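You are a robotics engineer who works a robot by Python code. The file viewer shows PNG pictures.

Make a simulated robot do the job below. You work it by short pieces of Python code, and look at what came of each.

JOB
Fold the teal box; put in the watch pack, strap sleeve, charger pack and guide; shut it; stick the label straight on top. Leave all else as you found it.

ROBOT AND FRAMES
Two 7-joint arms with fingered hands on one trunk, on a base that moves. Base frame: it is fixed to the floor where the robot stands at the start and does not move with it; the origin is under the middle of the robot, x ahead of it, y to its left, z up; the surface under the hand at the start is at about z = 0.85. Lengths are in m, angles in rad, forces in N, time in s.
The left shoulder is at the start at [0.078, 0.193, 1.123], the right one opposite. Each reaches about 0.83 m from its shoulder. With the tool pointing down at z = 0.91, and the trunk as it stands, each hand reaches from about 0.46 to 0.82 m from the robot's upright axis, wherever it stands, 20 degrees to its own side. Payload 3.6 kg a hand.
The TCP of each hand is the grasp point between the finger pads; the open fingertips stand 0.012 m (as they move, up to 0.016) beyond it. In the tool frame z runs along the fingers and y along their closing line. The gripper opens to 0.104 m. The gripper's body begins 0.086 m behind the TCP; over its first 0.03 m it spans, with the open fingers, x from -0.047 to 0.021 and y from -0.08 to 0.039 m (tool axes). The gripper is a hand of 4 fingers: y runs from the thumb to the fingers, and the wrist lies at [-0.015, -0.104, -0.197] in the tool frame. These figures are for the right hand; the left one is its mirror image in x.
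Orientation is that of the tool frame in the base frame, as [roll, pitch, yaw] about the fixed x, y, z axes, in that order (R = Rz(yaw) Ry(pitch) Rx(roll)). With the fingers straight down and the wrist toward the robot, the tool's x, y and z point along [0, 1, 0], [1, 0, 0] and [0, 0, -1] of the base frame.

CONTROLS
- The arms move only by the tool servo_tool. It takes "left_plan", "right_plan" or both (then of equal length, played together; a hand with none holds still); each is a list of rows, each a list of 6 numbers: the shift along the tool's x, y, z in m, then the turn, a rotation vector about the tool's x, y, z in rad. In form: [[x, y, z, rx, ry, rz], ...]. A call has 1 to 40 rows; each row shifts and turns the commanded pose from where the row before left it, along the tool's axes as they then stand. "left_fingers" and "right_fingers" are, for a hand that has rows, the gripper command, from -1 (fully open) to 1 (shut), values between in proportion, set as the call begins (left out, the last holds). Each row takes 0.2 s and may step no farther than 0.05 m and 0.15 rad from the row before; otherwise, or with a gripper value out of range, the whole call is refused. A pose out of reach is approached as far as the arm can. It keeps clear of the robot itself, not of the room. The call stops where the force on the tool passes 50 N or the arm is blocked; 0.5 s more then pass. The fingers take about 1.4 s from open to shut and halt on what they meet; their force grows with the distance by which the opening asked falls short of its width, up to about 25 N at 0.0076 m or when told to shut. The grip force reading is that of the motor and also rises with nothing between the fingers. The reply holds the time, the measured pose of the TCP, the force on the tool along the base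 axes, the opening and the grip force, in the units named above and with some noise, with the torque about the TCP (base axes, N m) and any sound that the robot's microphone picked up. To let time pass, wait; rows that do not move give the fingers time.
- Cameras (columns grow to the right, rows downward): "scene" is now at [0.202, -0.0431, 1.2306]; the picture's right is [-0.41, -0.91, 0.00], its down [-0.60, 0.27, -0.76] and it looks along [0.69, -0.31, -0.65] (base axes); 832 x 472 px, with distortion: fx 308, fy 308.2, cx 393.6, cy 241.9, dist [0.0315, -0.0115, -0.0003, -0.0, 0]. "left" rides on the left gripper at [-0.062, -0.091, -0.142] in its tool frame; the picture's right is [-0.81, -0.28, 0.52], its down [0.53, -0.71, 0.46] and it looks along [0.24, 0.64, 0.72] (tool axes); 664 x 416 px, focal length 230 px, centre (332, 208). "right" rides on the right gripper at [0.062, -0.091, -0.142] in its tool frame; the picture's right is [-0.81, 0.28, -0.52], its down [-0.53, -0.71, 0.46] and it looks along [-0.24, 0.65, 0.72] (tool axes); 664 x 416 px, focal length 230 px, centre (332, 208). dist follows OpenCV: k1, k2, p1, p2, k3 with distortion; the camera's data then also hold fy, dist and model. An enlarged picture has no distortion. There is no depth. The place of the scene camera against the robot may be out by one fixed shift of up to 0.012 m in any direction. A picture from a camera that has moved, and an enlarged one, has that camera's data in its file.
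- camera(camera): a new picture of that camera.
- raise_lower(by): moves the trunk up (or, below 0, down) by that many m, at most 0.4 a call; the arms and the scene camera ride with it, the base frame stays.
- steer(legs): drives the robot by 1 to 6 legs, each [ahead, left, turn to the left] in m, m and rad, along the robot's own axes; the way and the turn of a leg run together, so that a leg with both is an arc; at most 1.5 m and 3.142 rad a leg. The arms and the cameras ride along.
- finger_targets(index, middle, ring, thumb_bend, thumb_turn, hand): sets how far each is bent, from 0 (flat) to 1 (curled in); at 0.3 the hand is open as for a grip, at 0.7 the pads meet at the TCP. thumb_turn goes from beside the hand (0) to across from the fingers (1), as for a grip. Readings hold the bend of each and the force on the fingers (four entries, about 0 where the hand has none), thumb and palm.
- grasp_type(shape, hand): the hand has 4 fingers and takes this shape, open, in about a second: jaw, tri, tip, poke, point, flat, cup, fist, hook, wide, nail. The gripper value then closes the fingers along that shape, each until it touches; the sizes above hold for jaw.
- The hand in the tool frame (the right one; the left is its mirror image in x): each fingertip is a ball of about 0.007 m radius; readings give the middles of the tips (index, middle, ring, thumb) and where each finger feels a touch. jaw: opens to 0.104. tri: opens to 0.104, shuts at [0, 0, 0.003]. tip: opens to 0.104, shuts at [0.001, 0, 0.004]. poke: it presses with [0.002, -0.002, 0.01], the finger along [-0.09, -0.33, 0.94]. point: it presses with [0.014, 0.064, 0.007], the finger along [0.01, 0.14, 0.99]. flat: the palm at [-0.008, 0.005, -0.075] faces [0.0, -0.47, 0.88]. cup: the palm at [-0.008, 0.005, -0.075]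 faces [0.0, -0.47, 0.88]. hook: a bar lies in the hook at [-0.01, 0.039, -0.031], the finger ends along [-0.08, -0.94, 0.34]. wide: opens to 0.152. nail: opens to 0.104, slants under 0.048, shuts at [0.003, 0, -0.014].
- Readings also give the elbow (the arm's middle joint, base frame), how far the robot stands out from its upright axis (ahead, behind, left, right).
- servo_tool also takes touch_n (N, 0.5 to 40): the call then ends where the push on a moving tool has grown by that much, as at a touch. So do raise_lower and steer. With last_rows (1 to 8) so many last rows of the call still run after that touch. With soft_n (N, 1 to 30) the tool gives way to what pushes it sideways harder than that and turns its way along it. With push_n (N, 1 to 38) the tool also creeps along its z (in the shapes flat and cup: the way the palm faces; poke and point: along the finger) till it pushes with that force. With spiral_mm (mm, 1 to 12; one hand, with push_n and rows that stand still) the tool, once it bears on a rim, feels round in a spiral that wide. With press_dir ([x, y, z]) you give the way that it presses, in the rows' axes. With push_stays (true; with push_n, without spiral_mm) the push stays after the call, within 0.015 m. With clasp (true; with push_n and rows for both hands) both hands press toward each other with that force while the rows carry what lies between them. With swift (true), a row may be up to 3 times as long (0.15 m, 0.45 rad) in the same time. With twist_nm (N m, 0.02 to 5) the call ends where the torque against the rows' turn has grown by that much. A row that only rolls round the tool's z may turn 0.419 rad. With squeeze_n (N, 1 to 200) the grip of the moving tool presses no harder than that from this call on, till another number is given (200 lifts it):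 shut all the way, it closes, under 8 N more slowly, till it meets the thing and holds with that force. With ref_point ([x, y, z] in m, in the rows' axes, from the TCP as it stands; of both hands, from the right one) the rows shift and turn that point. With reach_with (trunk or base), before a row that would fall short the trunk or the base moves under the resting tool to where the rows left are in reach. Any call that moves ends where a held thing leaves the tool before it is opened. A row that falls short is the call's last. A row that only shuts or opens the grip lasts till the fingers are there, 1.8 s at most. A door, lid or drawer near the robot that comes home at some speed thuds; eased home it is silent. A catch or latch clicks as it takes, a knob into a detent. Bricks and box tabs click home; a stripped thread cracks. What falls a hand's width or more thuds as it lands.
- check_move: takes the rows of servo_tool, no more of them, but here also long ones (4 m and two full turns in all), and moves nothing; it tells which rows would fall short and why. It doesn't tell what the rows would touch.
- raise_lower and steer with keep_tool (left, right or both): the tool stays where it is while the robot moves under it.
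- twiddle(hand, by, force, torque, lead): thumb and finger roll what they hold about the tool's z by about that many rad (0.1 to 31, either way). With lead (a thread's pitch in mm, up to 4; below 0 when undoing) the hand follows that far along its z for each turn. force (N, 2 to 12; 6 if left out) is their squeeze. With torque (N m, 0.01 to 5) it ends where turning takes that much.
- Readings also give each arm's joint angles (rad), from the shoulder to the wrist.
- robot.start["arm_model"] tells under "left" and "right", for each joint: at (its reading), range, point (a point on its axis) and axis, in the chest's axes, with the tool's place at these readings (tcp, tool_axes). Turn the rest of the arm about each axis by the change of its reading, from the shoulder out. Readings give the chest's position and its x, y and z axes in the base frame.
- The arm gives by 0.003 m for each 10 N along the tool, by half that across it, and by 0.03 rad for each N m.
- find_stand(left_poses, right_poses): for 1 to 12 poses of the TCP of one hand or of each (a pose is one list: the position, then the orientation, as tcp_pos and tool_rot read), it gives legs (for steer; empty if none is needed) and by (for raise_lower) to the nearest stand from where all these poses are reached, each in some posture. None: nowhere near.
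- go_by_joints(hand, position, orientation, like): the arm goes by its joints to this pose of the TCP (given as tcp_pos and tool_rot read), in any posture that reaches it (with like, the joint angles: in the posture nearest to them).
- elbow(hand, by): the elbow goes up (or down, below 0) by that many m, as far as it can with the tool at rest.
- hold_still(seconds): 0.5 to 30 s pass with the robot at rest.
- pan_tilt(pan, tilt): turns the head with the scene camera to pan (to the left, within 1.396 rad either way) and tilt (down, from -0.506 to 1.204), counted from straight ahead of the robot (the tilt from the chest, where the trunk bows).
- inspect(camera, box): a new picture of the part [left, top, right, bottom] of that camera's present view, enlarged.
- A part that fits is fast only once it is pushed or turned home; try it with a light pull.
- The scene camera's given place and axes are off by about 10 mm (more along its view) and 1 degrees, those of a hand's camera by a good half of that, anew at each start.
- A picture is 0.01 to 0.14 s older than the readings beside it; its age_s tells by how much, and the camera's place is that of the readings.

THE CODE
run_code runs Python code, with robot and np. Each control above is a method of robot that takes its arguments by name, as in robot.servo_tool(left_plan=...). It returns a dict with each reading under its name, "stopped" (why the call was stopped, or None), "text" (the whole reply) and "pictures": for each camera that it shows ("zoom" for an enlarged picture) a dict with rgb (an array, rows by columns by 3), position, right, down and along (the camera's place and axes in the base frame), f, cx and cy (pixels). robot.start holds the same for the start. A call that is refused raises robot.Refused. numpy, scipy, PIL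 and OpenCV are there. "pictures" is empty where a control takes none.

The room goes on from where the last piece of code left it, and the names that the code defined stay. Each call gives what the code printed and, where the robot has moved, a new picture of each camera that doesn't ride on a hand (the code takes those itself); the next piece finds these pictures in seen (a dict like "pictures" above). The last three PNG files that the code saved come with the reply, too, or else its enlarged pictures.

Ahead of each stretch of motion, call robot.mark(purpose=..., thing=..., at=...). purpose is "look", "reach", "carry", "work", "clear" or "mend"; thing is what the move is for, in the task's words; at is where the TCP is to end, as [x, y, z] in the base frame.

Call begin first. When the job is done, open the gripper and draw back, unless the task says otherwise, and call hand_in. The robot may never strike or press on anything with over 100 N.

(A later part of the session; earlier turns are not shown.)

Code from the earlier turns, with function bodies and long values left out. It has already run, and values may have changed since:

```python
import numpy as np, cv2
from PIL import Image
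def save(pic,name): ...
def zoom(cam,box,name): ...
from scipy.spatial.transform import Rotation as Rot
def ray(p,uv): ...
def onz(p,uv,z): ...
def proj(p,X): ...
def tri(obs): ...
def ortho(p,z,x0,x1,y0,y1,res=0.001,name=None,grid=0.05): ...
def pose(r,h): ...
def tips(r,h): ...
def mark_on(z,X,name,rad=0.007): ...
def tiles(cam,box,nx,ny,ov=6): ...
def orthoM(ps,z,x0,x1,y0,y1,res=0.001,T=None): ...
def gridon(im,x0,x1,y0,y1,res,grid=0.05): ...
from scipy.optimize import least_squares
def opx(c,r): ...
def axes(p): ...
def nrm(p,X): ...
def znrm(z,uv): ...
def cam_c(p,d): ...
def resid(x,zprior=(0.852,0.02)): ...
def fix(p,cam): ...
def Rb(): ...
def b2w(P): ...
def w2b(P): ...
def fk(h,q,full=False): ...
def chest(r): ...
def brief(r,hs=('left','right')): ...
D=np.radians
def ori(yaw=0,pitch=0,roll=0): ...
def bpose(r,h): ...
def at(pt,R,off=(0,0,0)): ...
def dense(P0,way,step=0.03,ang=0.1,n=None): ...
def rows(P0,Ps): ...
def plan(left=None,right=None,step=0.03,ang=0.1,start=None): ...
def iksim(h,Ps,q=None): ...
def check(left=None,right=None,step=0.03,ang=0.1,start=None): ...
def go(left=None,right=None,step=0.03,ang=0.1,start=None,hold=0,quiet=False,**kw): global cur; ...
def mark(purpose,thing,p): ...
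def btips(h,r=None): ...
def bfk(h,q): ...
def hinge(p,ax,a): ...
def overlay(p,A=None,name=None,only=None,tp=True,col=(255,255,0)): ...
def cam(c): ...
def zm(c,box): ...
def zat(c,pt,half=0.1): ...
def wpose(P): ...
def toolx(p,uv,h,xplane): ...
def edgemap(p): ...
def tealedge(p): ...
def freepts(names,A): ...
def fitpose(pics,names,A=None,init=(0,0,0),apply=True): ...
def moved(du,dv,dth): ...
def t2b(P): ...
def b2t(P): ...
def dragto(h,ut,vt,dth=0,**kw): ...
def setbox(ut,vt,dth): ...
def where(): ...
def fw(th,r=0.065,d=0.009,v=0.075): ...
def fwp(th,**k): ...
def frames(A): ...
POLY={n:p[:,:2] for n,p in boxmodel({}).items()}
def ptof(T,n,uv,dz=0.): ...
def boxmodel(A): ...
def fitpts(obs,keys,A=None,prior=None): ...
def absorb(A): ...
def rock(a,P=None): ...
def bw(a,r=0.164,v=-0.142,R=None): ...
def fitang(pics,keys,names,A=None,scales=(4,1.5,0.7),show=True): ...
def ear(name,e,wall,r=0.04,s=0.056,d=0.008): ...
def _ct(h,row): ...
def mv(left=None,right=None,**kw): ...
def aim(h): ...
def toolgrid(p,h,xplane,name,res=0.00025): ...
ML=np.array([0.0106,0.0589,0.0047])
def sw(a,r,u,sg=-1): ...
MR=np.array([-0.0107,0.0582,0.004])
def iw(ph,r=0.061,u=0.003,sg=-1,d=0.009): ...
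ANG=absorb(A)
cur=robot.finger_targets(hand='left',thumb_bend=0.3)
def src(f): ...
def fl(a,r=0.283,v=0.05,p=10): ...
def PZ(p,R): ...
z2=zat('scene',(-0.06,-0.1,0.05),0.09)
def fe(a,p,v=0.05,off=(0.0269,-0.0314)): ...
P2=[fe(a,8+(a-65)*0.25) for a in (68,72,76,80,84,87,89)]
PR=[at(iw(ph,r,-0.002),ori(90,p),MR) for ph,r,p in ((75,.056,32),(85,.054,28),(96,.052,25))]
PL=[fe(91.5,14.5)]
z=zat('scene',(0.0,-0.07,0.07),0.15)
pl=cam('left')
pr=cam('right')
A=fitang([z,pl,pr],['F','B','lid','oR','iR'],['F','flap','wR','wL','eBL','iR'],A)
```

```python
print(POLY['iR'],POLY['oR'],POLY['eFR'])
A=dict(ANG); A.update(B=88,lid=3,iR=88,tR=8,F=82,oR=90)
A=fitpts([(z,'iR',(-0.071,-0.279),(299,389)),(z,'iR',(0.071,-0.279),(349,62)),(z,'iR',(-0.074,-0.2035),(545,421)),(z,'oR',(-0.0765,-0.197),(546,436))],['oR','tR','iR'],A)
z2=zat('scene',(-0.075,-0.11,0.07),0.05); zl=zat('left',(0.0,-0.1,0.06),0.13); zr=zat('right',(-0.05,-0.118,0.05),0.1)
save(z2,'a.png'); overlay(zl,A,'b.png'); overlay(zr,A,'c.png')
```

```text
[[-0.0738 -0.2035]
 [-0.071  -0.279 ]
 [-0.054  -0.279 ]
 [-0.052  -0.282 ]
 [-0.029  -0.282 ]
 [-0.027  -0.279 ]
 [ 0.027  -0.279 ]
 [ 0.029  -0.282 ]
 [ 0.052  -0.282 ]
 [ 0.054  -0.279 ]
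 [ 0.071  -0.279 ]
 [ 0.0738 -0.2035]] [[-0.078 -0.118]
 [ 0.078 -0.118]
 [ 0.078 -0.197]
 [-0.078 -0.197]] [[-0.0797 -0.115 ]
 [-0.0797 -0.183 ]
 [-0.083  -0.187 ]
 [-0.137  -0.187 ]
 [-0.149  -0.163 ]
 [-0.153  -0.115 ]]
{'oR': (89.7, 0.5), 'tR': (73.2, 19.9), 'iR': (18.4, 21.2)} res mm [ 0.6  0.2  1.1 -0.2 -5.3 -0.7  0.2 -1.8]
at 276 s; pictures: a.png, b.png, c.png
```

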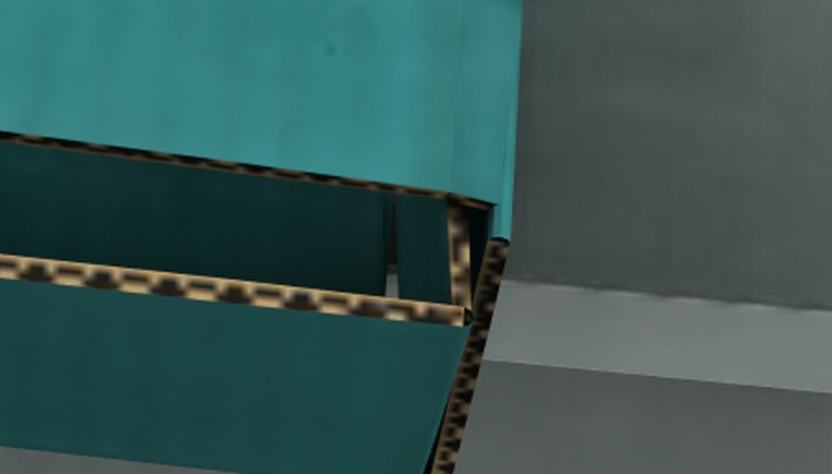

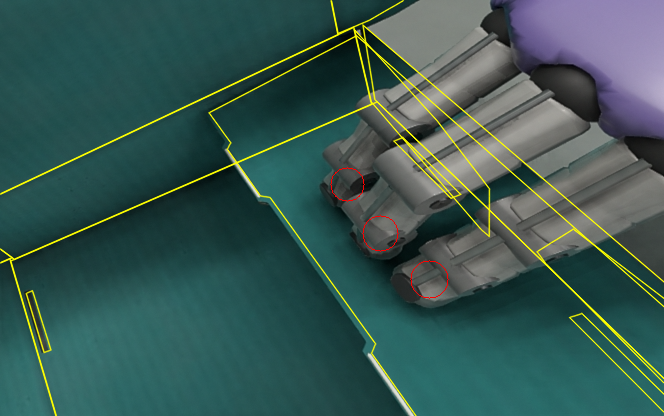

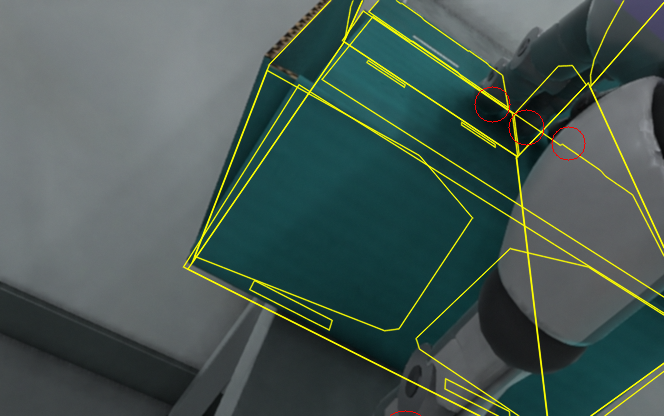

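```python
ANG.update(A)
cur=robot.finger_targets(thumb_bend=0.63,hand='right'); brief(cur); print(btips('right'),cur['right_fingertips'],cur['right_bend'])
```

```text
left tcp(b) [0.0404 0.0403 0.2654] F(b) [ 0.6 -0.8  0.4] gap 0.1033 ff [0.3, 0.0, 0.0, 0.0, 0.1, 0.0] elbow(b) [-0.236  0.232  0.239] q [1.023, 0.415, -0.67, 2.227, 0.384, -1.735, 0.703]
right tcp(b) [-0.0108 -0.1169  0.0663] F(b) [-0.3  1.2  3.3] gap 0.0617 ff [0.0, 3.0, 0.0, 0.0, 0.0, 0.1] elbow(b) [-0.216 -0.483  0.207] q [0.483, 0.77, -0.531, 1.822, 1.682, -0.92, -1.098]
[[-0.0161 -0.0629  0.0883]
 [ 0.0006 -0.0619  0.0869]
 [ 0.0175 -0.0637  0.0916]
 [-0.0177 -0.1325  0.056 ]] [[0.0055, 0.0582, 0.0028], [-0.0112, 0.0586, 0.0046], [-0.0281, 0.059, -0.0004], [0.0069, -0.0185, 0.0027]] [0.3, 0.3, 0.3, 0.52, 0.97]
at 277 s; pictures: scene
```

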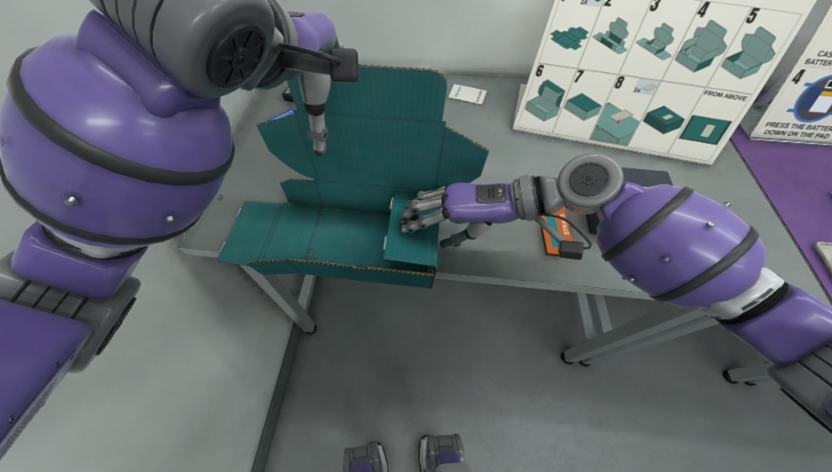

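```python
THR=np.array([0.0069,-0.0185,0.0027])
PR=[at((-0.019,v,w),ori(90,p),THR) for v,w,p in ((-0.1305,0.056,19),(-0.1285,0.056,11),(-0.128,0.0555,3),(-0.128,0.055,-3))]
for p in PR: print(np.round(p[0]+p[1]@np.array(MR),4))
check(right=PR)
mark('work','right side wall of the teal box',PR[-1][0])
r=mv(right=PR,step=0.008,ang=0.07,hold=2)
print(btips('right')); brief(cur,['left'])
z=zat('scene',(0.0,-0.07,0.07),0.15); pl=zat('left',(0.0,-0.1,0.06),0.16); pr=cam('right')
A=dict(ANG); A.update(tR=88,iR=32,F=87)
overlay(z,A,'a.png'); overlay(pl,A,'b.png'); overlay(pr,A,'c.png')
```

```text
[-0.0014 -0.0576  0.0797]
[-0.0014 -0.053   0.0694]
[-0.0014 -0.0513  0.0582]
[-0.0014 -0.0515  0.0497]
right 8 rows; sim q [ 0.79  0.69 -0.81  1.91  1.16 -1.23 -0.52] err 0.0 elbow end [-0.154 -0.445  0.226] v range [-0.483 -0.445] min w 0.214 wrist [ 0.003 -0.203  0.259]
every row is in reach
right 
right tcp(b) [-0.0113 -0.109   0.0578] F(b) [-1.5 -0.1  2.5] gap 0.0617 ff [0.0, 2.1, 0.0, 0.0, 0.1, 0.0] elbow(b) [-0.154 -0.442  0.226] q [0.792, 0.688, -0.803, 1.899, 1.159, -1.237, -0.531]
[[-0.017  -0.0511  0.0519]
 [-0.0015 -0.0541  0.0506]
 [ 0.0166 -0.05    0.0551]
 [-0.0181 -0.1277  0.0561]]
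left tcp(b) [0.0404 0.0402 0.2655] F(b) [ 0.5 -0.6  0.2] gap 0.1033 ff [0.4, 0.0, 0.0, 0.0, 0.0, 0.0] elbow(b) [-0.236  0.232  0.239] q [1.023, 0.415, -0.67, 2.227, 0.384, -1.735, 0.703]
at 279 s; pictures: scene, a.png, b.png, c.png
```

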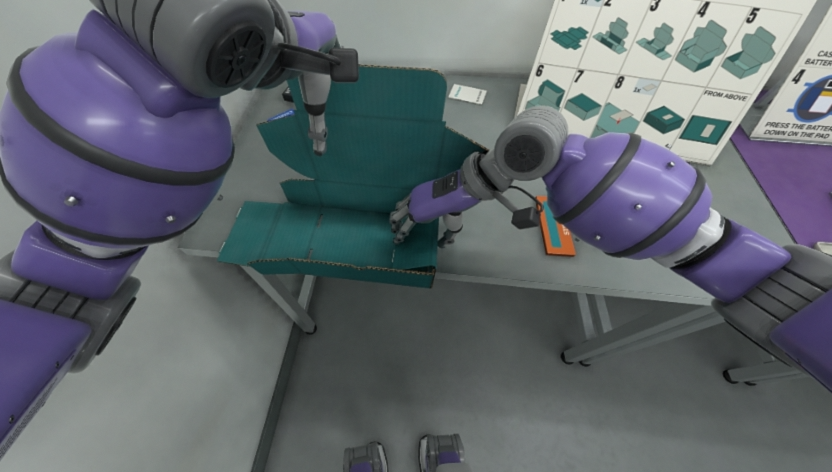

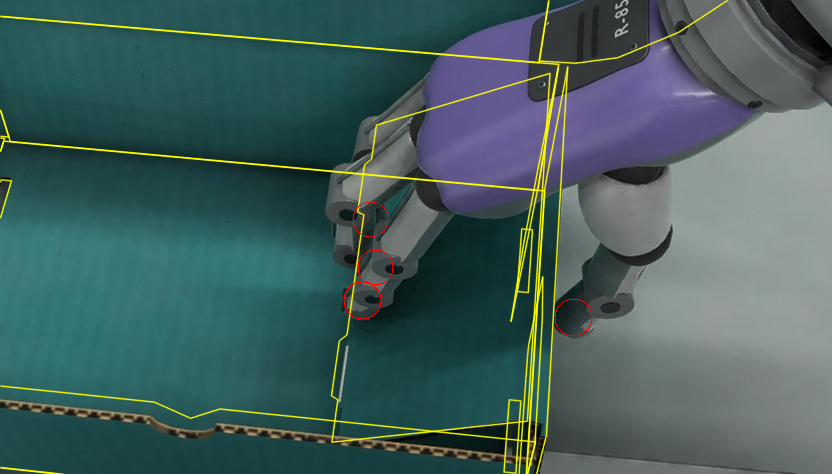

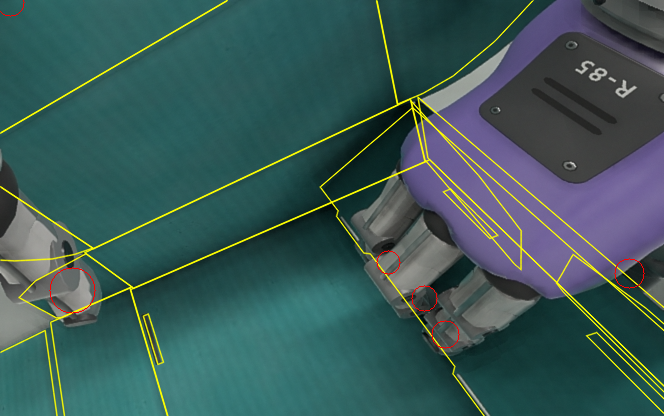

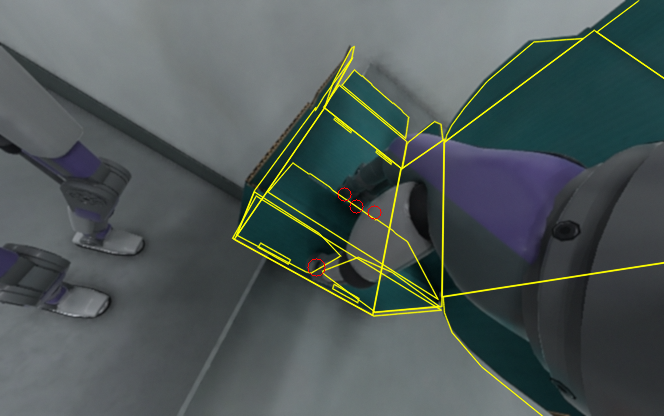

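```python
cur=robot.finger_targets(index=0.56,middle=0.56,ring=0.56,hand='right'); brief(cur); print(btips('right'),cur['right_fingertips'],cur['right_bend'])
z=zat('scene',(0.0,-0.07,0.07),0.15); pl=zat('left',(0.0,-0.1,0.06),0.16); pr=cam('right')
A=dict(ANG); A.update(tR=78,iR=68,F=82)
overlay(z,A,'a.png'); overlay(pl,A,'b.png'); overlay(pr,A,'c.png')
```

```text
left tcp(b) [0.0405 0.0405 0.2655] F(b) [ 0.5 -0.5  0. ] gap 0.1033 ff [0.3, 0.0, 0.1, 0.1, 0.0, 0.1] elbow(b) [-0.236  0.232  0.239] q [1.023, 0.415, -0.67, 2.227, 0.384, -1.735, 0.703]
right tcp(b) [-0.0122 -0.1083  0.0576] F(b) [-0.2  2.2  1.7] gap 0.033 ff [2.1, 0.0, 1.5, 0.0, 1.9, 0.1] elbow(b) [-0.154 -0.442  0.226] q [0.794, 0.686, -0.805, 1.899, 1.157, -1.239, -0.531]
[[-0.0188 -0.0805  0.0506]
 [-0.0007 -0.0716  0.0513]
 [ 0.0144 -0.0843  0.0562]
 [-0.018  -0.1283  0.0548]] [[0.0064, 0.0282, 0.0055], [-0.0117, 0.0369, 0.0043], [-0.0267, 0.0239, 0.0002], [0.006, -0.0198, 0.0039]] [0.51, 0.47, 0.57, 0.63, 0.98]
at 281 s; pictures: scene, a.png, b.png, c.png
```

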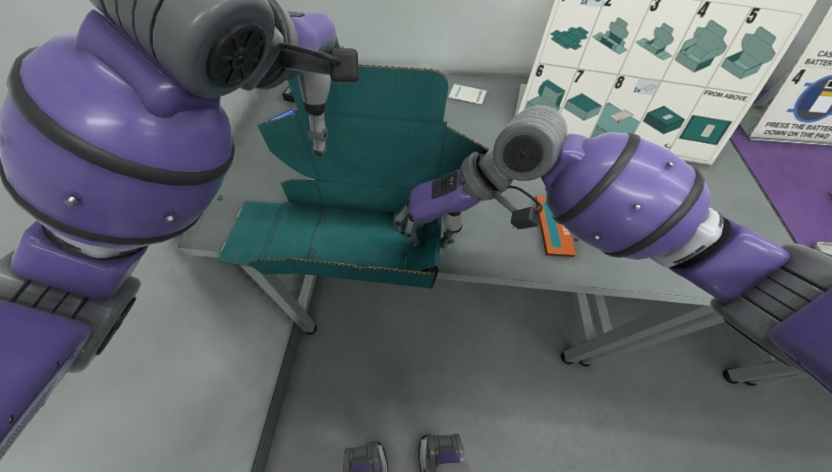

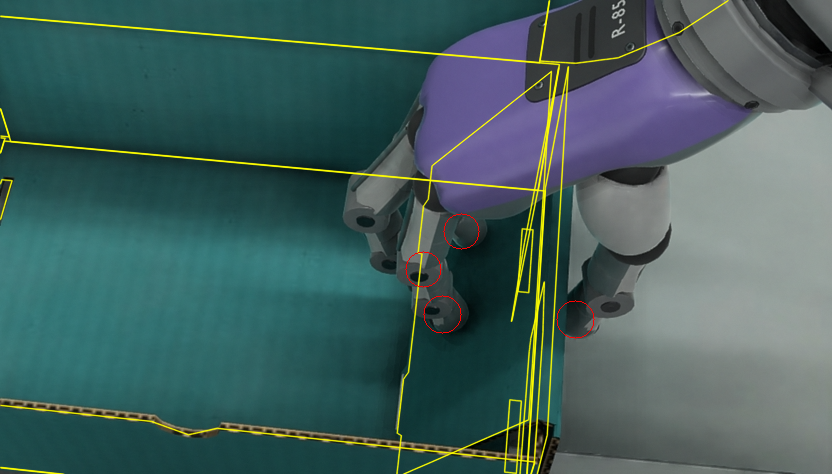

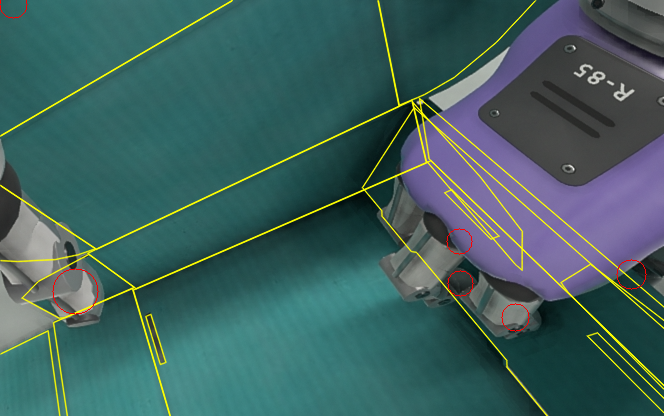

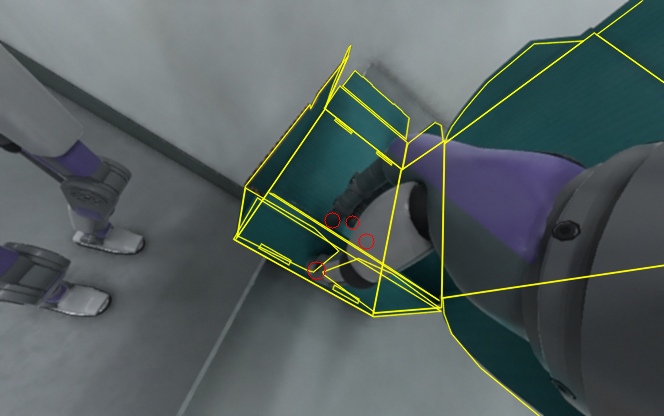

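```python
PR=[PZ((-0.008,-0.112,0.053),ori(90,-2)),PZ((-0.004,-0.1152,0.047),ori(90,0))]
mark('work','right side wall of the teal box',PR[-1][0])
r=go(right=PR,step=0.006,ang=0.07,hold=4,right_fingers=1,squeeze_n=16)
print(r['text'][:300]); print(btips('right'),cur['right_fingertips'])
z=zat('scene',(0.0,-0.07,0.07),0.15); pl=zat('left',(0.0,-0.1,0.06),0.16); pr=cam('right')
A=dict(ANG); A.update(tR=80,iR=100,F=82)
save(z,'a.png'); overlay(pl,A,'b.png'); overlay(pr,A,'c.png')
```

```text
right tcp(b) [-0.0032 -0.1147  0.045 ] F(b) [-0.1  0.1  0.9] gap 0.02 ff [6.6, 2.1, 0.6, 0.0, 10.5, 0.0] elbow(b) [-0.162 -0.45   0.222] q [0.752, 0.709, -0.775, 1.857, 1.208, -1.168, -0.611]
time_s: 283.5
left_tcp_pos: [0.476, -0.0485, 1.1164]
left_tool_rot: [2.894, 0.005, 1.346]
left_ft_force: [0.4, -0.4, -0.1]
left_mean force: [0.06, 0.35, -0.03]
left_wrist_torque: [-0.01, 0.01, 0.03]
left_finger_gap: 0.1033
left_grip_force: 0.4
left_shape: fingers
left_bend: [0.3, 0.29, 0.3, 0.33, 0.
[[-0.0094 -0.0979  0.0408]
 [ 0.0077 -0.0971  0.0425]
 [ 0.0239 -0.0971  0.0453]
 [-0.0034 -0.13    0.0434]] [[0.0063, 0.0168, 0.0041], [-0.0108, 0.0177, 0.0024], [-0.027, 0.0178, -0.0004], [0.0001, -0.0153, 0.0017]]
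at 284 s; pictures: scene, a.png, b.png, c.png
```

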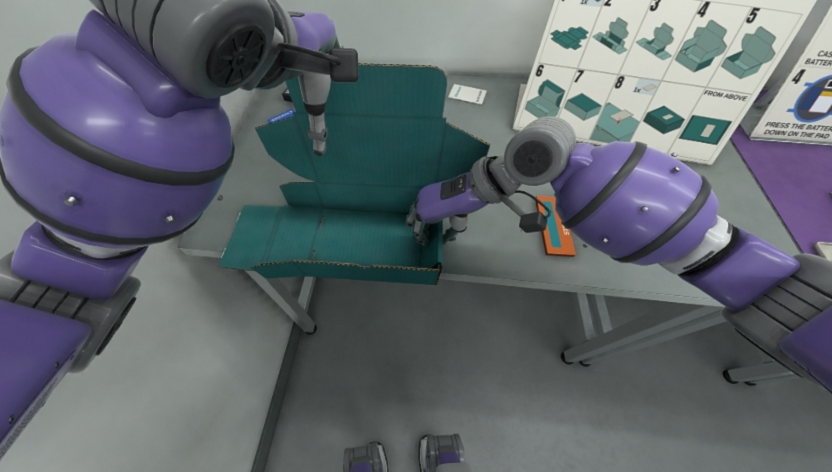

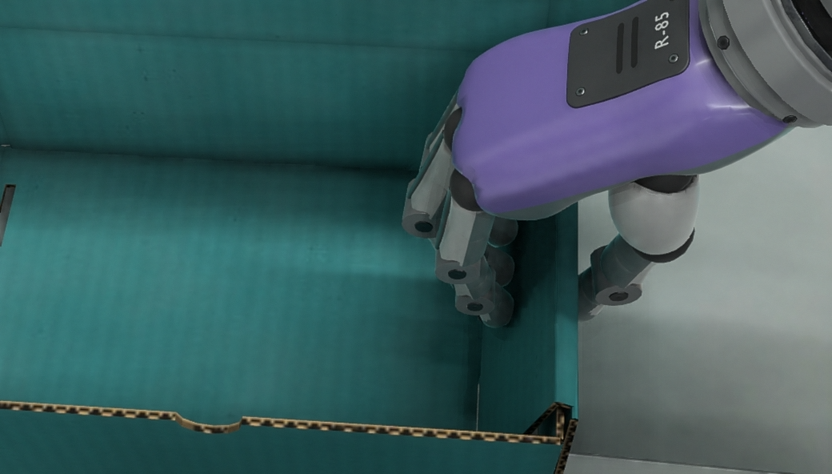

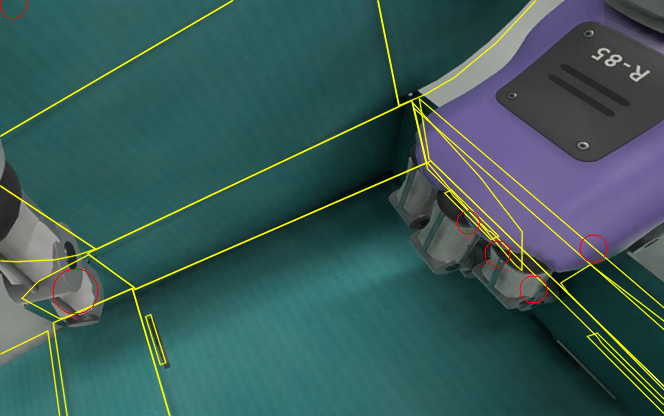

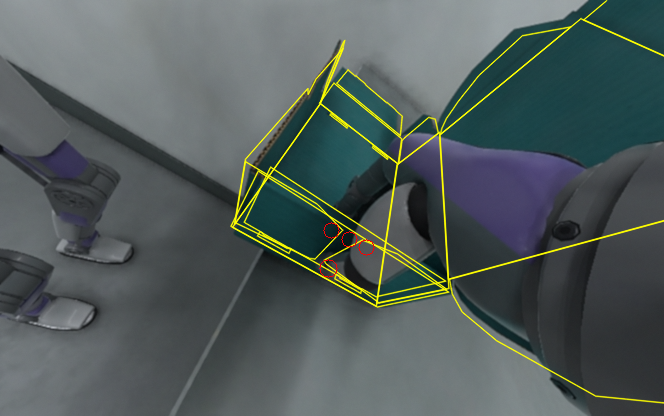

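```python
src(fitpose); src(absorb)
r=robot.camera(camera='left'); print({k:r[k] for k in r if 'right' in k and ('gap' in k or 'force' in k)})
z1=zat('scene',(-0.045,-0.1,0.035),0.06); zl=zat('left',(-0.03,-0.1,0.02),0.08); zl2=zat('left',(0.06,-0.1,0.04),0.07)
save(z1,'a.png'); save(zl,'b.png'); save(zl2,'c.png')
```

```text
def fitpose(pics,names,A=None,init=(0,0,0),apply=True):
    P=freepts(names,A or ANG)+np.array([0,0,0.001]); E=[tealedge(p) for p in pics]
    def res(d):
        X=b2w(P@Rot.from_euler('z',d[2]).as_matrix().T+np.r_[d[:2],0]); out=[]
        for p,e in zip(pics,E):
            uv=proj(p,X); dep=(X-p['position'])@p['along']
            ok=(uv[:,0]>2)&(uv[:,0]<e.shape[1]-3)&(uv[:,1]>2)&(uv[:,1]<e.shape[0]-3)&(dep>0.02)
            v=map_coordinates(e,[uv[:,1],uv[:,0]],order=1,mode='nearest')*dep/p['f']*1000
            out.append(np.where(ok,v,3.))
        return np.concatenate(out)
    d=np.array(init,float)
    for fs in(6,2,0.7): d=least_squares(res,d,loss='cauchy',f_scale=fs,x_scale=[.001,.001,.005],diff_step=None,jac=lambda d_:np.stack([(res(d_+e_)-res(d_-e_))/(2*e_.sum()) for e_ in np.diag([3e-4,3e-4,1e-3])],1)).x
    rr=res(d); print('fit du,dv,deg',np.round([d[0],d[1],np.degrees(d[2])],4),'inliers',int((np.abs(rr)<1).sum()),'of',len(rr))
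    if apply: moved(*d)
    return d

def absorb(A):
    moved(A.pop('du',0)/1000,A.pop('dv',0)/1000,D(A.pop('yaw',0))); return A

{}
at 284 s; pictures: a.png, b.png, c.png
```

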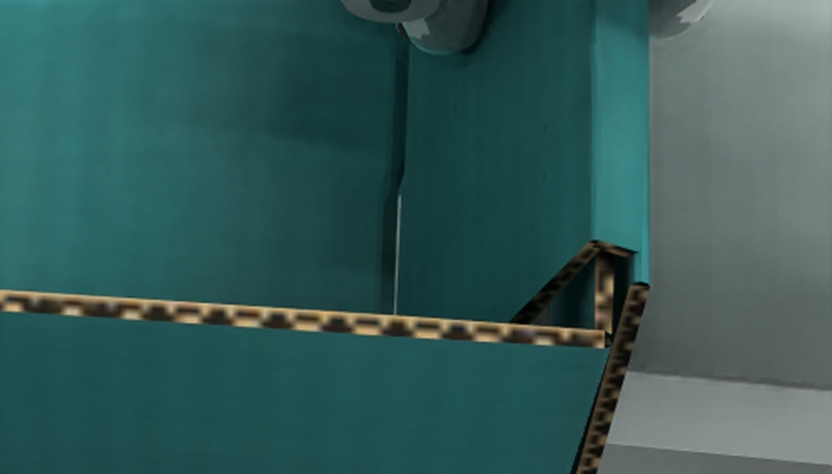

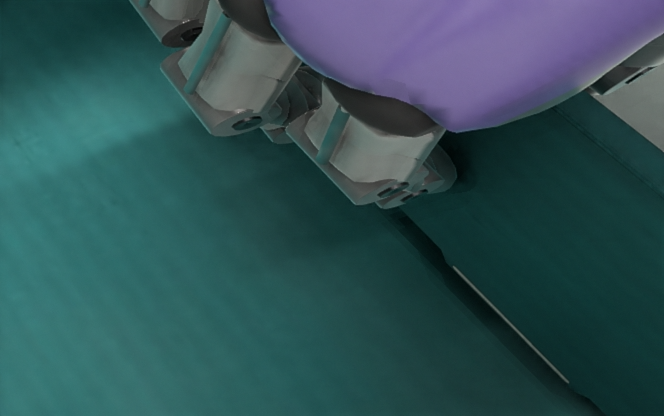

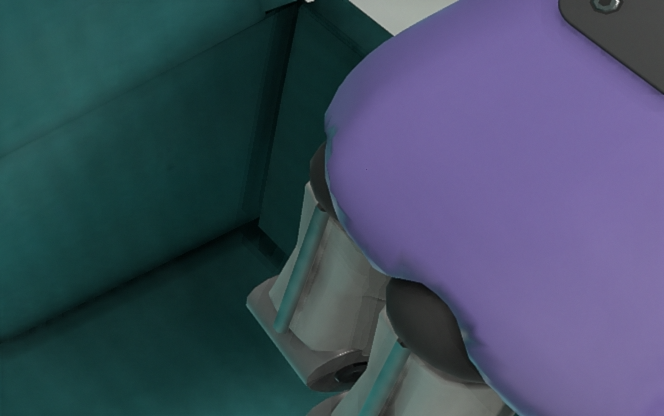

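```python
z=zat('scene',(0.02,0.03,0.08),0.3); pl=cam('left'); pr=cam('right')
A=dict(ANG); A.update(du=2,dv=0,yaw=2.5,F=82,B=87,lid=3,tR=75,iR=88,oR=88)
A=fitang([z,pl,pr],['du','dv','yaw','F','B','lid'],['F','flap','wR','wL','eBL','iL','eFL'],A)
overlay(z,A,'a.png'); overlay(z1,A,'b.png'); overlay(zl,A,'c.png')
```

```text
{'du': 2.3, 'dv': -4.6, 'yaw': 2.5, 'F': 81.1, 'B': 90.5, 'lid': 0.7} inliers 238 of 810
at 284 s; pictures: a.png, b.png, c.png
```

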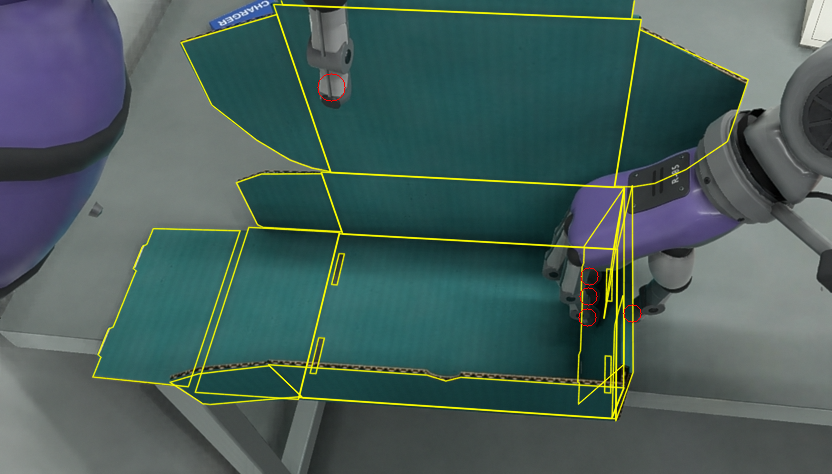

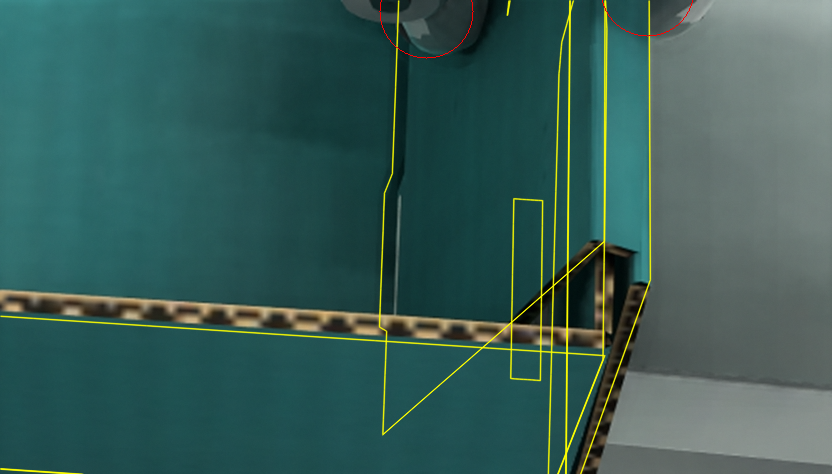

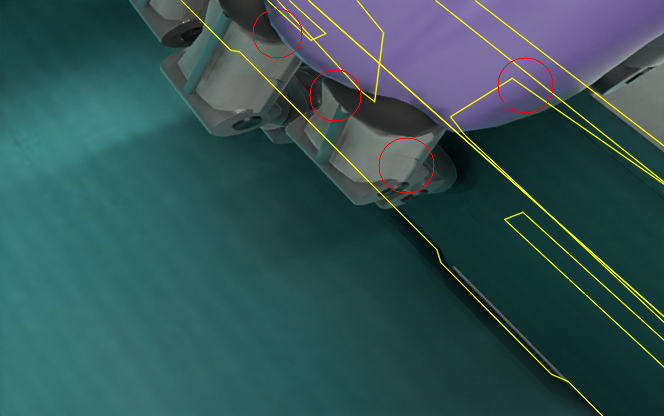

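```python
A=absorb(A); ANG.update(A); ANG.update(F=83.5,tR=69,iR=96)
print(cur['right_grip_force'])
cur=robot.servo_tool(right_plan=[[0]*6]*5,right_fingers=1,squeeze_n=200); brief(cur,['right']); print(cur['right_grip_force'],btips('right'))
z1=zat('scene',(-0.045,-0.1,0.035),0.06); zl=zat('left',(-0.03,-0.1,0.02),0.08)
overlay(z1,None,'a.png'); overlay(zl,None,'b.png')
```

```text
15.6
right tcp(b) [-0.0102 -0.1098  0.0449] F(b) [-0.5  0.2 -0.4] gap 0.0157 ff [11.7, 4.5, 2.5, 0.0, 20.2, 0.0] elbow(b) [-0.183 -0.438  0.222] q [0.754, 0.709, -0.775, 1.857, 1.208, -1.168, -0.611]
24.7 [[-0.0165 -0.0958  0.0404]
 [ 0.0019 -0.0945  0.0409]
 [ 0.0178 -0.095   0.0448]
 [-0.0111 -0.1216  0.0433]]
at 285 s; pictures: scene, a.png, b.png
```

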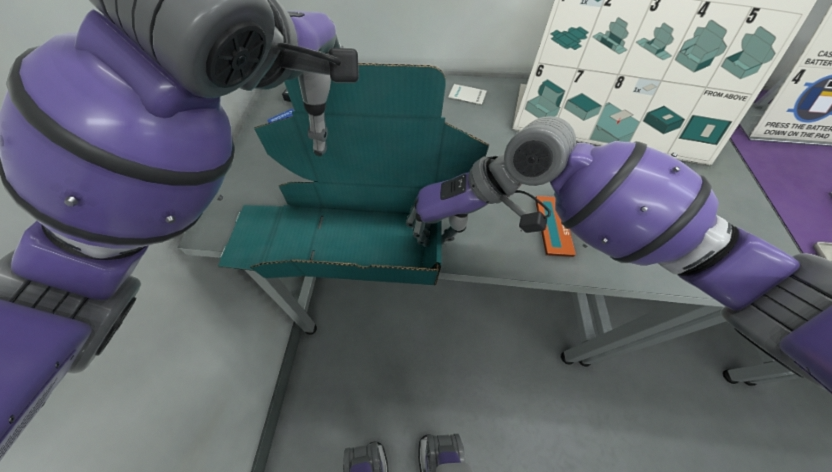

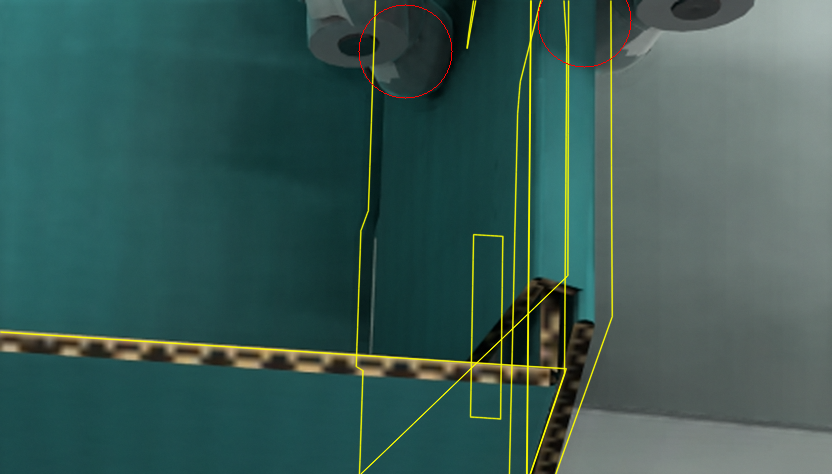

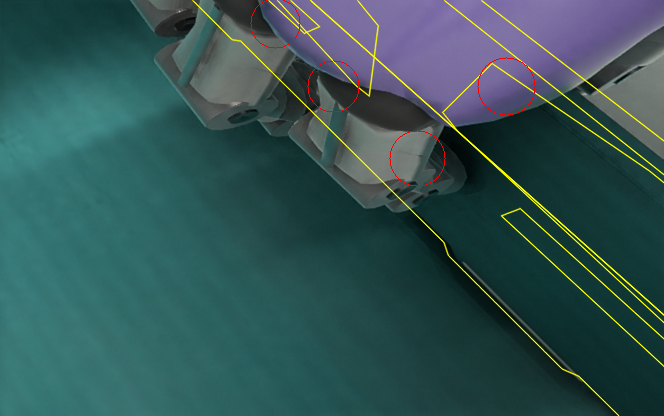

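```python
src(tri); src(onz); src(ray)
zl3=zat('left',(-0.07,-0.112,0.075),0.03); z3=zat('scene',(-0.07,-0.112,0.078),0.025); zr3=zat('right',(-0.07,-0.115,0.06),0.06)
save(z3,'a.png'); save(zl3,'b.png'); save(zr3,'c.png')
```

```text
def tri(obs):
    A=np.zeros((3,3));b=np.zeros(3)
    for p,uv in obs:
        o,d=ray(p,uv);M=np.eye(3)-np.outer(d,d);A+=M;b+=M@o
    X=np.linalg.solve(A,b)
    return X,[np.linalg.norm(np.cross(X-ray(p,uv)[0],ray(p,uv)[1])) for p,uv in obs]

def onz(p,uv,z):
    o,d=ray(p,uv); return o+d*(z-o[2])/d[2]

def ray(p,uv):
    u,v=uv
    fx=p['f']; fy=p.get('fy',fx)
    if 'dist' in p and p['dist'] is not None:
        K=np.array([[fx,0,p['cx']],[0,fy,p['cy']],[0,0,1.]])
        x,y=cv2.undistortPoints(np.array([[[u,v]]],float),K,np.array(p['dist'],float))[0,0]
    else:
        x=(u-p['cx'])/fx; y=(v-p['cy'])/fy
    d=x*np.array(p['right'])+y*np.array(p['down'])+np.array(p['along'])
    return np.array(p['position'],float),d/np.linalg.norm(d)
at 285 s; pictures: a.png, b.png, c.png
```

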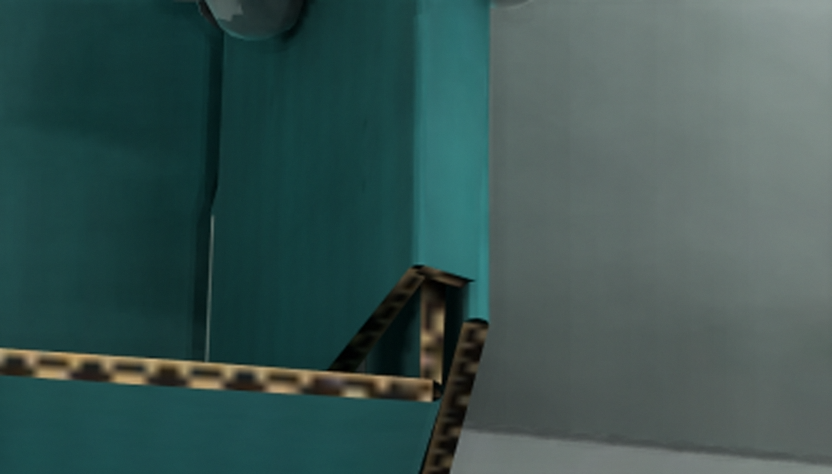

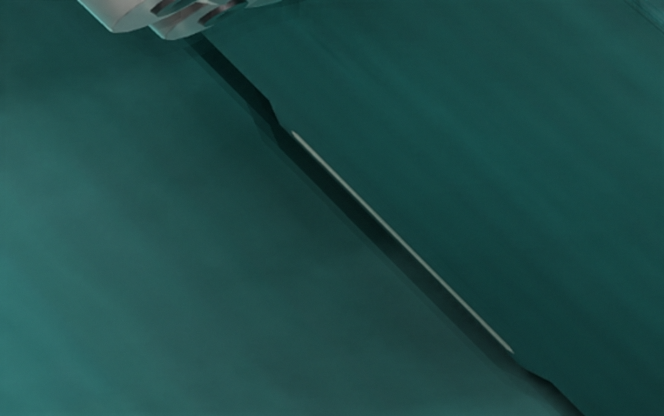

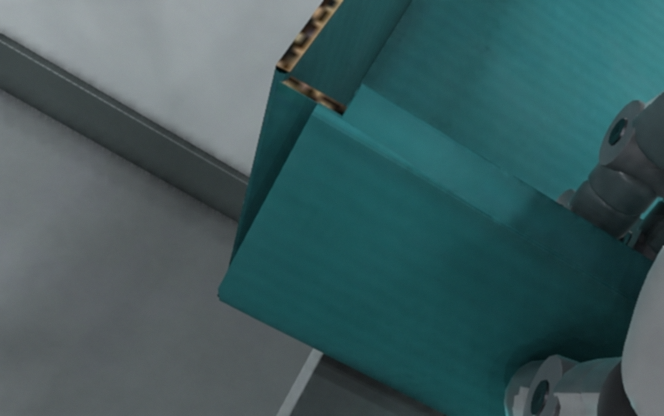

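```python
print(cur['right_touch'])
def fitp2(obs,keys,A=None):
    A=dict(ANG if A is None else A); x0_=np.array([A.get(k,0.) for k in keys],float)
    def res(v):
        T=frames({**A,**dict(zip(keys,v))}); out=[]
        for p,n,uv,dz,px in obs:
            X=b2w(ptof(T,n,uv,dz)); out+=list((proj(p,X)[0]-px)*((X-p['position'])@p['along'])/p['f']*1000)
        return np.r_[out,(v-x0_)*0.01]
    s=least_squares(res,x0_,loss='soft_l1',f_scale=1.0); sd=np.sqrt(np.diag(np.linalg.pinv(s.jac.T@s.jac)))
    print({k:(round(float(v),1),round(float(e),1)) for k,v,e in zip(keys,s.x,sd)},'res mm',np.round(s.fun[:-len(keys)],1))
    return {**A,**dict(zip(keys,map(float,s.x)))}
obs=[(z3,'oR',(-0.078,-0.197),0,(477,322)),(z3,'tR',(-0.0738,-0.197),-0.001,(473,281)),(z3,'tR',(-0.0738,-0.2035),-0.001,(421,265)),(z3,'iR',(-0.029,-0.282),-0.001,(212,214)),
(zl3,'iR',(-0.029,-0.282),-0.001,(293,132)),(zl3,'iR',(-0.052,-0.282),-0.001,(512,351)),(z3,'F',(-0.155,-0.115),0,(433,391)),
(zr3,'oR',(-0.078,-0.197),-0.001,(316,108)),(zr3,'oR',(-0.078,-0.118),-0.001,(219,294)),(zr3,'F',(-0.155,-0.115),0,(282,69))]
A=fitp2(obs,['oR','tR','iR','F','du','dv'])
T=frames(A); print(ptof(T,'iR',(-0.04,-0.282)),ptof(T,'iR',(-0.04,-0.2035)),ptof(T,'eFR',(-0.153,-0.115)),ptof(T,'eFR',(-0.149,-0.163)))
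overlay(z3,A,'a.png');overlay(zr3,A,'b.png')
```

```text
[[0.0072, 0.0104, 0.0051], [-0.0108, 0.0111, 0.0044], [-0.028, 0.0108, 0.001], [0.0001, -0.0066, 0.0021]]
{'oR': (87.4, 1.1), 'tR': (54.0, 14.5), 'iR': (116.7, 13.7), 'F': (83.0, 0.8), 'du': (-1.9, 0.4), 'dv': (5.7, 1.3)} res mm [-1.6  0.6 -0.4  0.7  0.2  0.2 -0.5  0.9  0.2 -0.4 -0.3 -1.1 -3.8  0.9 -0.7  3.5 -0.1  1.2  0.3  1.1]
[-0.0419 -0.0946  0.0072] [-0.0419 -0.1108  0.084 ] [-0.0878 -0.1093  0.0769] [-0.0396 -0.1093  0.0788]
at 285 s; pictures: a.png, b.png
```

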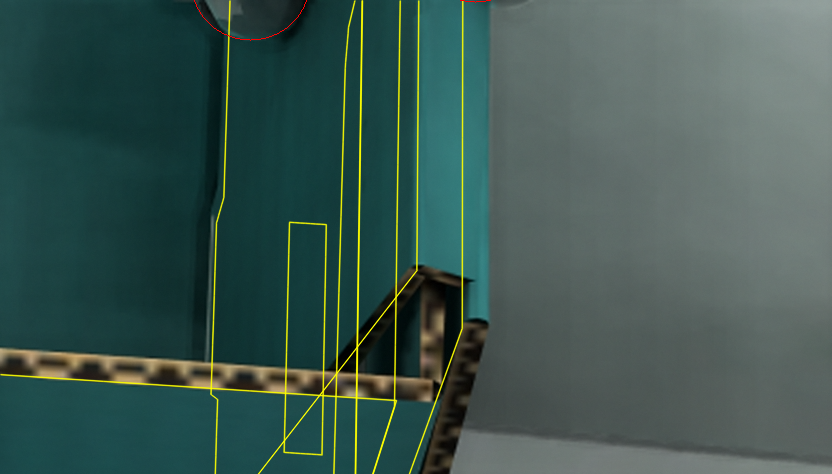

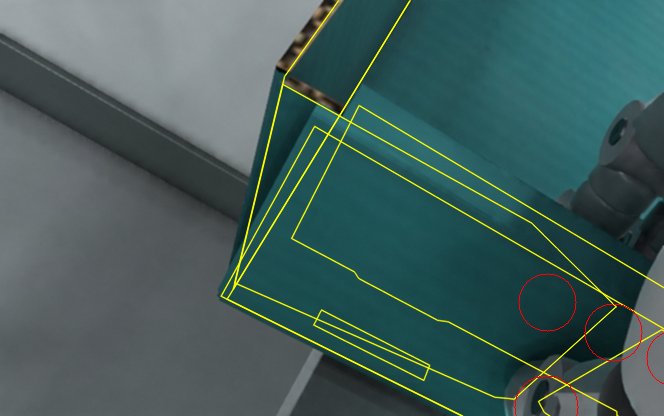

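```python
zb=zat('left',(0.073,-0.112,0.078),0.03); zb2=zat('left',(0.06,-0.1,0.01),0.04); zf=zat('right',(-0.075,-0.115,0.078),0.02)
def bright(p,g=2.0,name='a.png'):
    im=np.asarray(p['rgb']).astype(float); im=255*(im/im.max())**(1/g); Image.fromarray(im.astype(np.uint8)).save(name)
bright(zb,1.5,'a.png'); bright(zb2,1.7,'b.png'); bright(zf,1.3,'c.png')
print(w2b(zb['position']),w2b(z3['position']),w2b(zf['position']))
```

```text
[-0.0762 -0.0123  0.3777] [-0.2979 -0.0664  0.5101] [-0.0763 -0.1973  0.1857]
at 285 s; pictures: a.png, b.png, c.png
```

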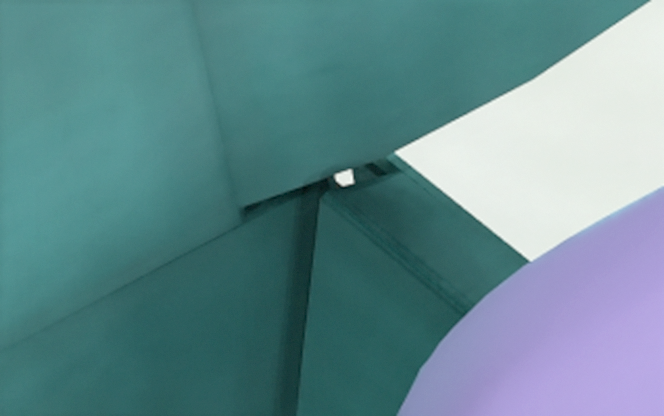

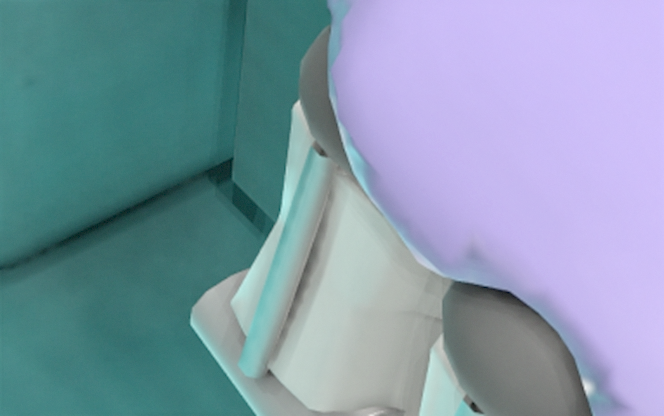

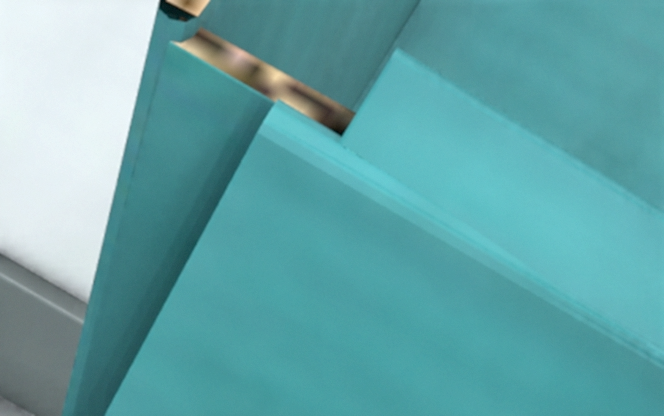

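```python
for n,a,b in [('ear root outer',(178,42),(444,382)),('ear root inner',(197,30),(421,380)),('strip inner',(398,50),(421,265)),('strip outer',(343,143),(473,281)),('wall top mid',(275,103),(477,319)),('F top',(178,8),(434,391))]:
    X,e=tri([(zf,a),(z3,b)]); print(n,np.round(w2b(X)*1000,1),np.round(np.array(e)*1000,1))
z4=zat('scene',(-0.075,-0.113,0.078),0.012); save(z4,'a.png'); print(z4['f'],z3['f'])
im=np.asarray(z3['rgb']).astype(np.uint8)[230:430,320:540]; Image.fromarray(cv2.resize(im,None,fx=4,fy=4,interpolation=cv2.INTER_CUBIC)).point(lambda x:int(255*(x/255)**0.6)).save('b.png')
```

```text
ear root outer [ -87.4 -113.7   82.8] [0.1 0.1]
ear root inner [ -87.  -111.5   82. ] [0.1 0.1]
strip inner [ -77.  -110.6   88.4] [0.3 0.3]
strip outer [ -77.  -116.2   85.4] [0.3 0.3]
wall top mid [ -81.3 -116.5   85.7] [0.4 0.4]
F top [ -88.6 -112.5   83.6] [0.4 0.4]
4681.4 4681.4
at 285 s; pictures: a.png, b.png
```

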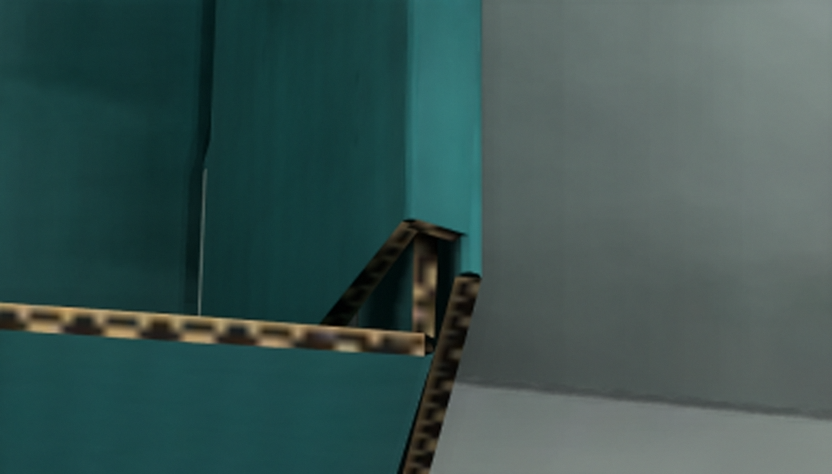

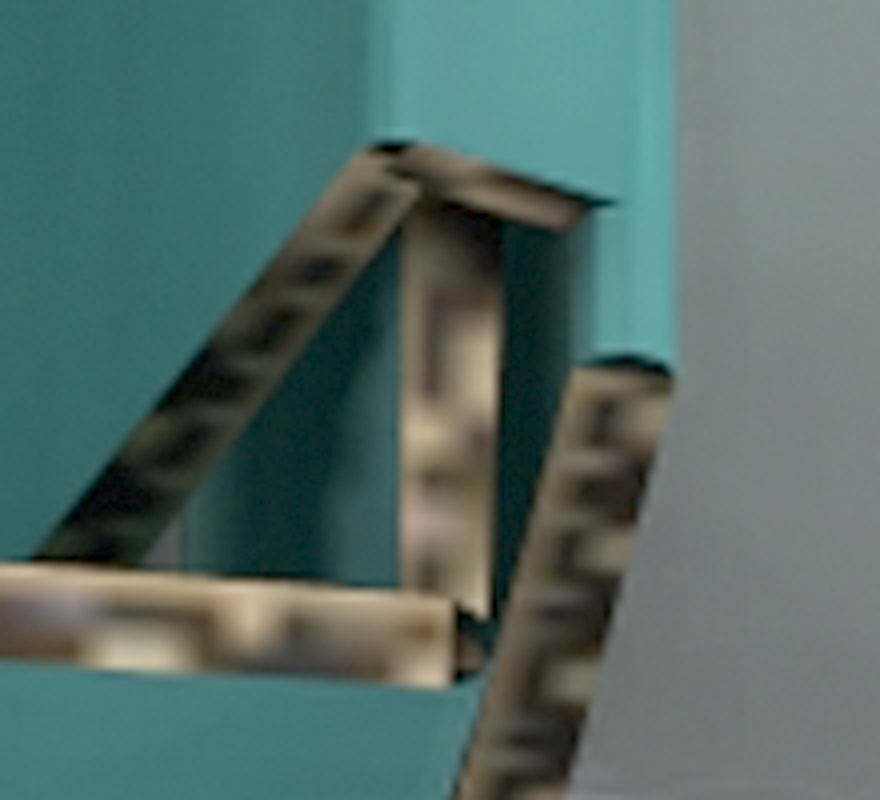

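```python
p0,R0=bpose(cur,'right')
print(np.round(Rot.from_matrix(R0@ori(90,0).T).as_rotvec()*57.3,1))
PR=[PZ(p0+np.array([0,dv,dw]),Rot.from_euler('x',-D(a)).as_matrix()@R0) for a,dv,dw in ((8,0,-0.002),(16,0,-0.0035),(23,0,-0.005))]
print(np.round(PR[-1][1][:,2],2),np.round(ori(90,-23)[:,2],2))
check(right=PR)
```

```text
[-0.3  0.1 -2.8]
[-0.   -0.4  -0.92] [-0.   -0.39 -0.92]
right 6 rows; sim q [ 0.96  0.54 -0.98  1.79  0.95 -1.52 -0.37] err 0.0 elbow end [-0.138 -0.381  0.229] v range [-0.429 -0.381] min w 0.223 wrist [-0.    -0.128  0.263]
every row is in reach
right
at 285 s; pictures: scene
```

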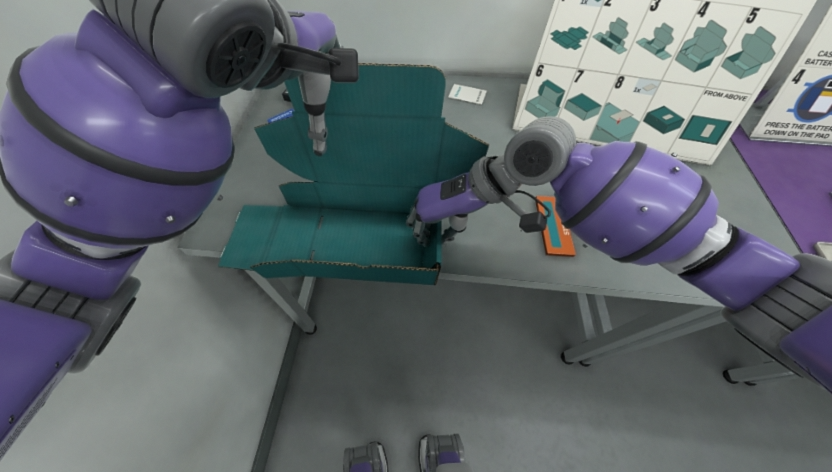

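```python
mark('work','right side wall of the teal box',PR[-1][0])
r=go(right=PR,step=0.01,ang=0.09,hold=3)
brief(cur,['left']); print(btips('right'),cur['right_touch'],np.array(cur['right_wrist_torque'])@Rb(),np.array(cur['right_mean force'])@Rb(),np.array(cur['left_mean force'])@Rb())
z=zat('scene',(0.02,0.0,0.08),0.3); z1=zat('scene',(-0.05,-0.1,0.05),0.06); pr=cam('right')
overlay(z,None,'a.png'); overlay(z1,None,'b.png'); overlay(pr,None,'c.png')
```

```text
right tcp(b) [-0.0098 -0.1109  0.0442] F(b) [-0.7 -3.6  5.3] gap 0.0164 ff [20.2, 9.2, 1.8, 0.1, 33.4, 0.1] elbow(b) [-0.143 -0.388  0.231] q [0.941, 0.56, -0.96, 1.813, 0.97, -1.492, -0.391]
left tcp(b) [0.0396 0.0425 0.2653] F(b) [-0.2  0.6 -0.3] gap 0.1033 ff [0.6, 0.1, 0.0, 0.1, 0.0, 0.0] elbow(b) [-0.228  0.247  0.239] q [1.023, 0.415, -0.67, 2.227, 0.384, -1.733, 0.703]
[[-0.0162 -0.0996  0.0364]
 [ 0.001  -0.0979  0.0372]
 [ 0.0177 -0.1002  0.0412]
 [-0.0114 -0.1239  0.0479]] [[0.0083, 0.0092, 0.0054], [-0.014, 0.0125, 0.0088], [-0.0273, 0.0084, 0.0033], [0.0007, -0.02, -0.0278]] [ 1.2266 -0.0873  0.09  ] [-1.07   -3.1079  5.28  ] [0.5165 0.3401 0.08  ]
at 287 s; pictures: scene, a.png, b.png, c.png
```

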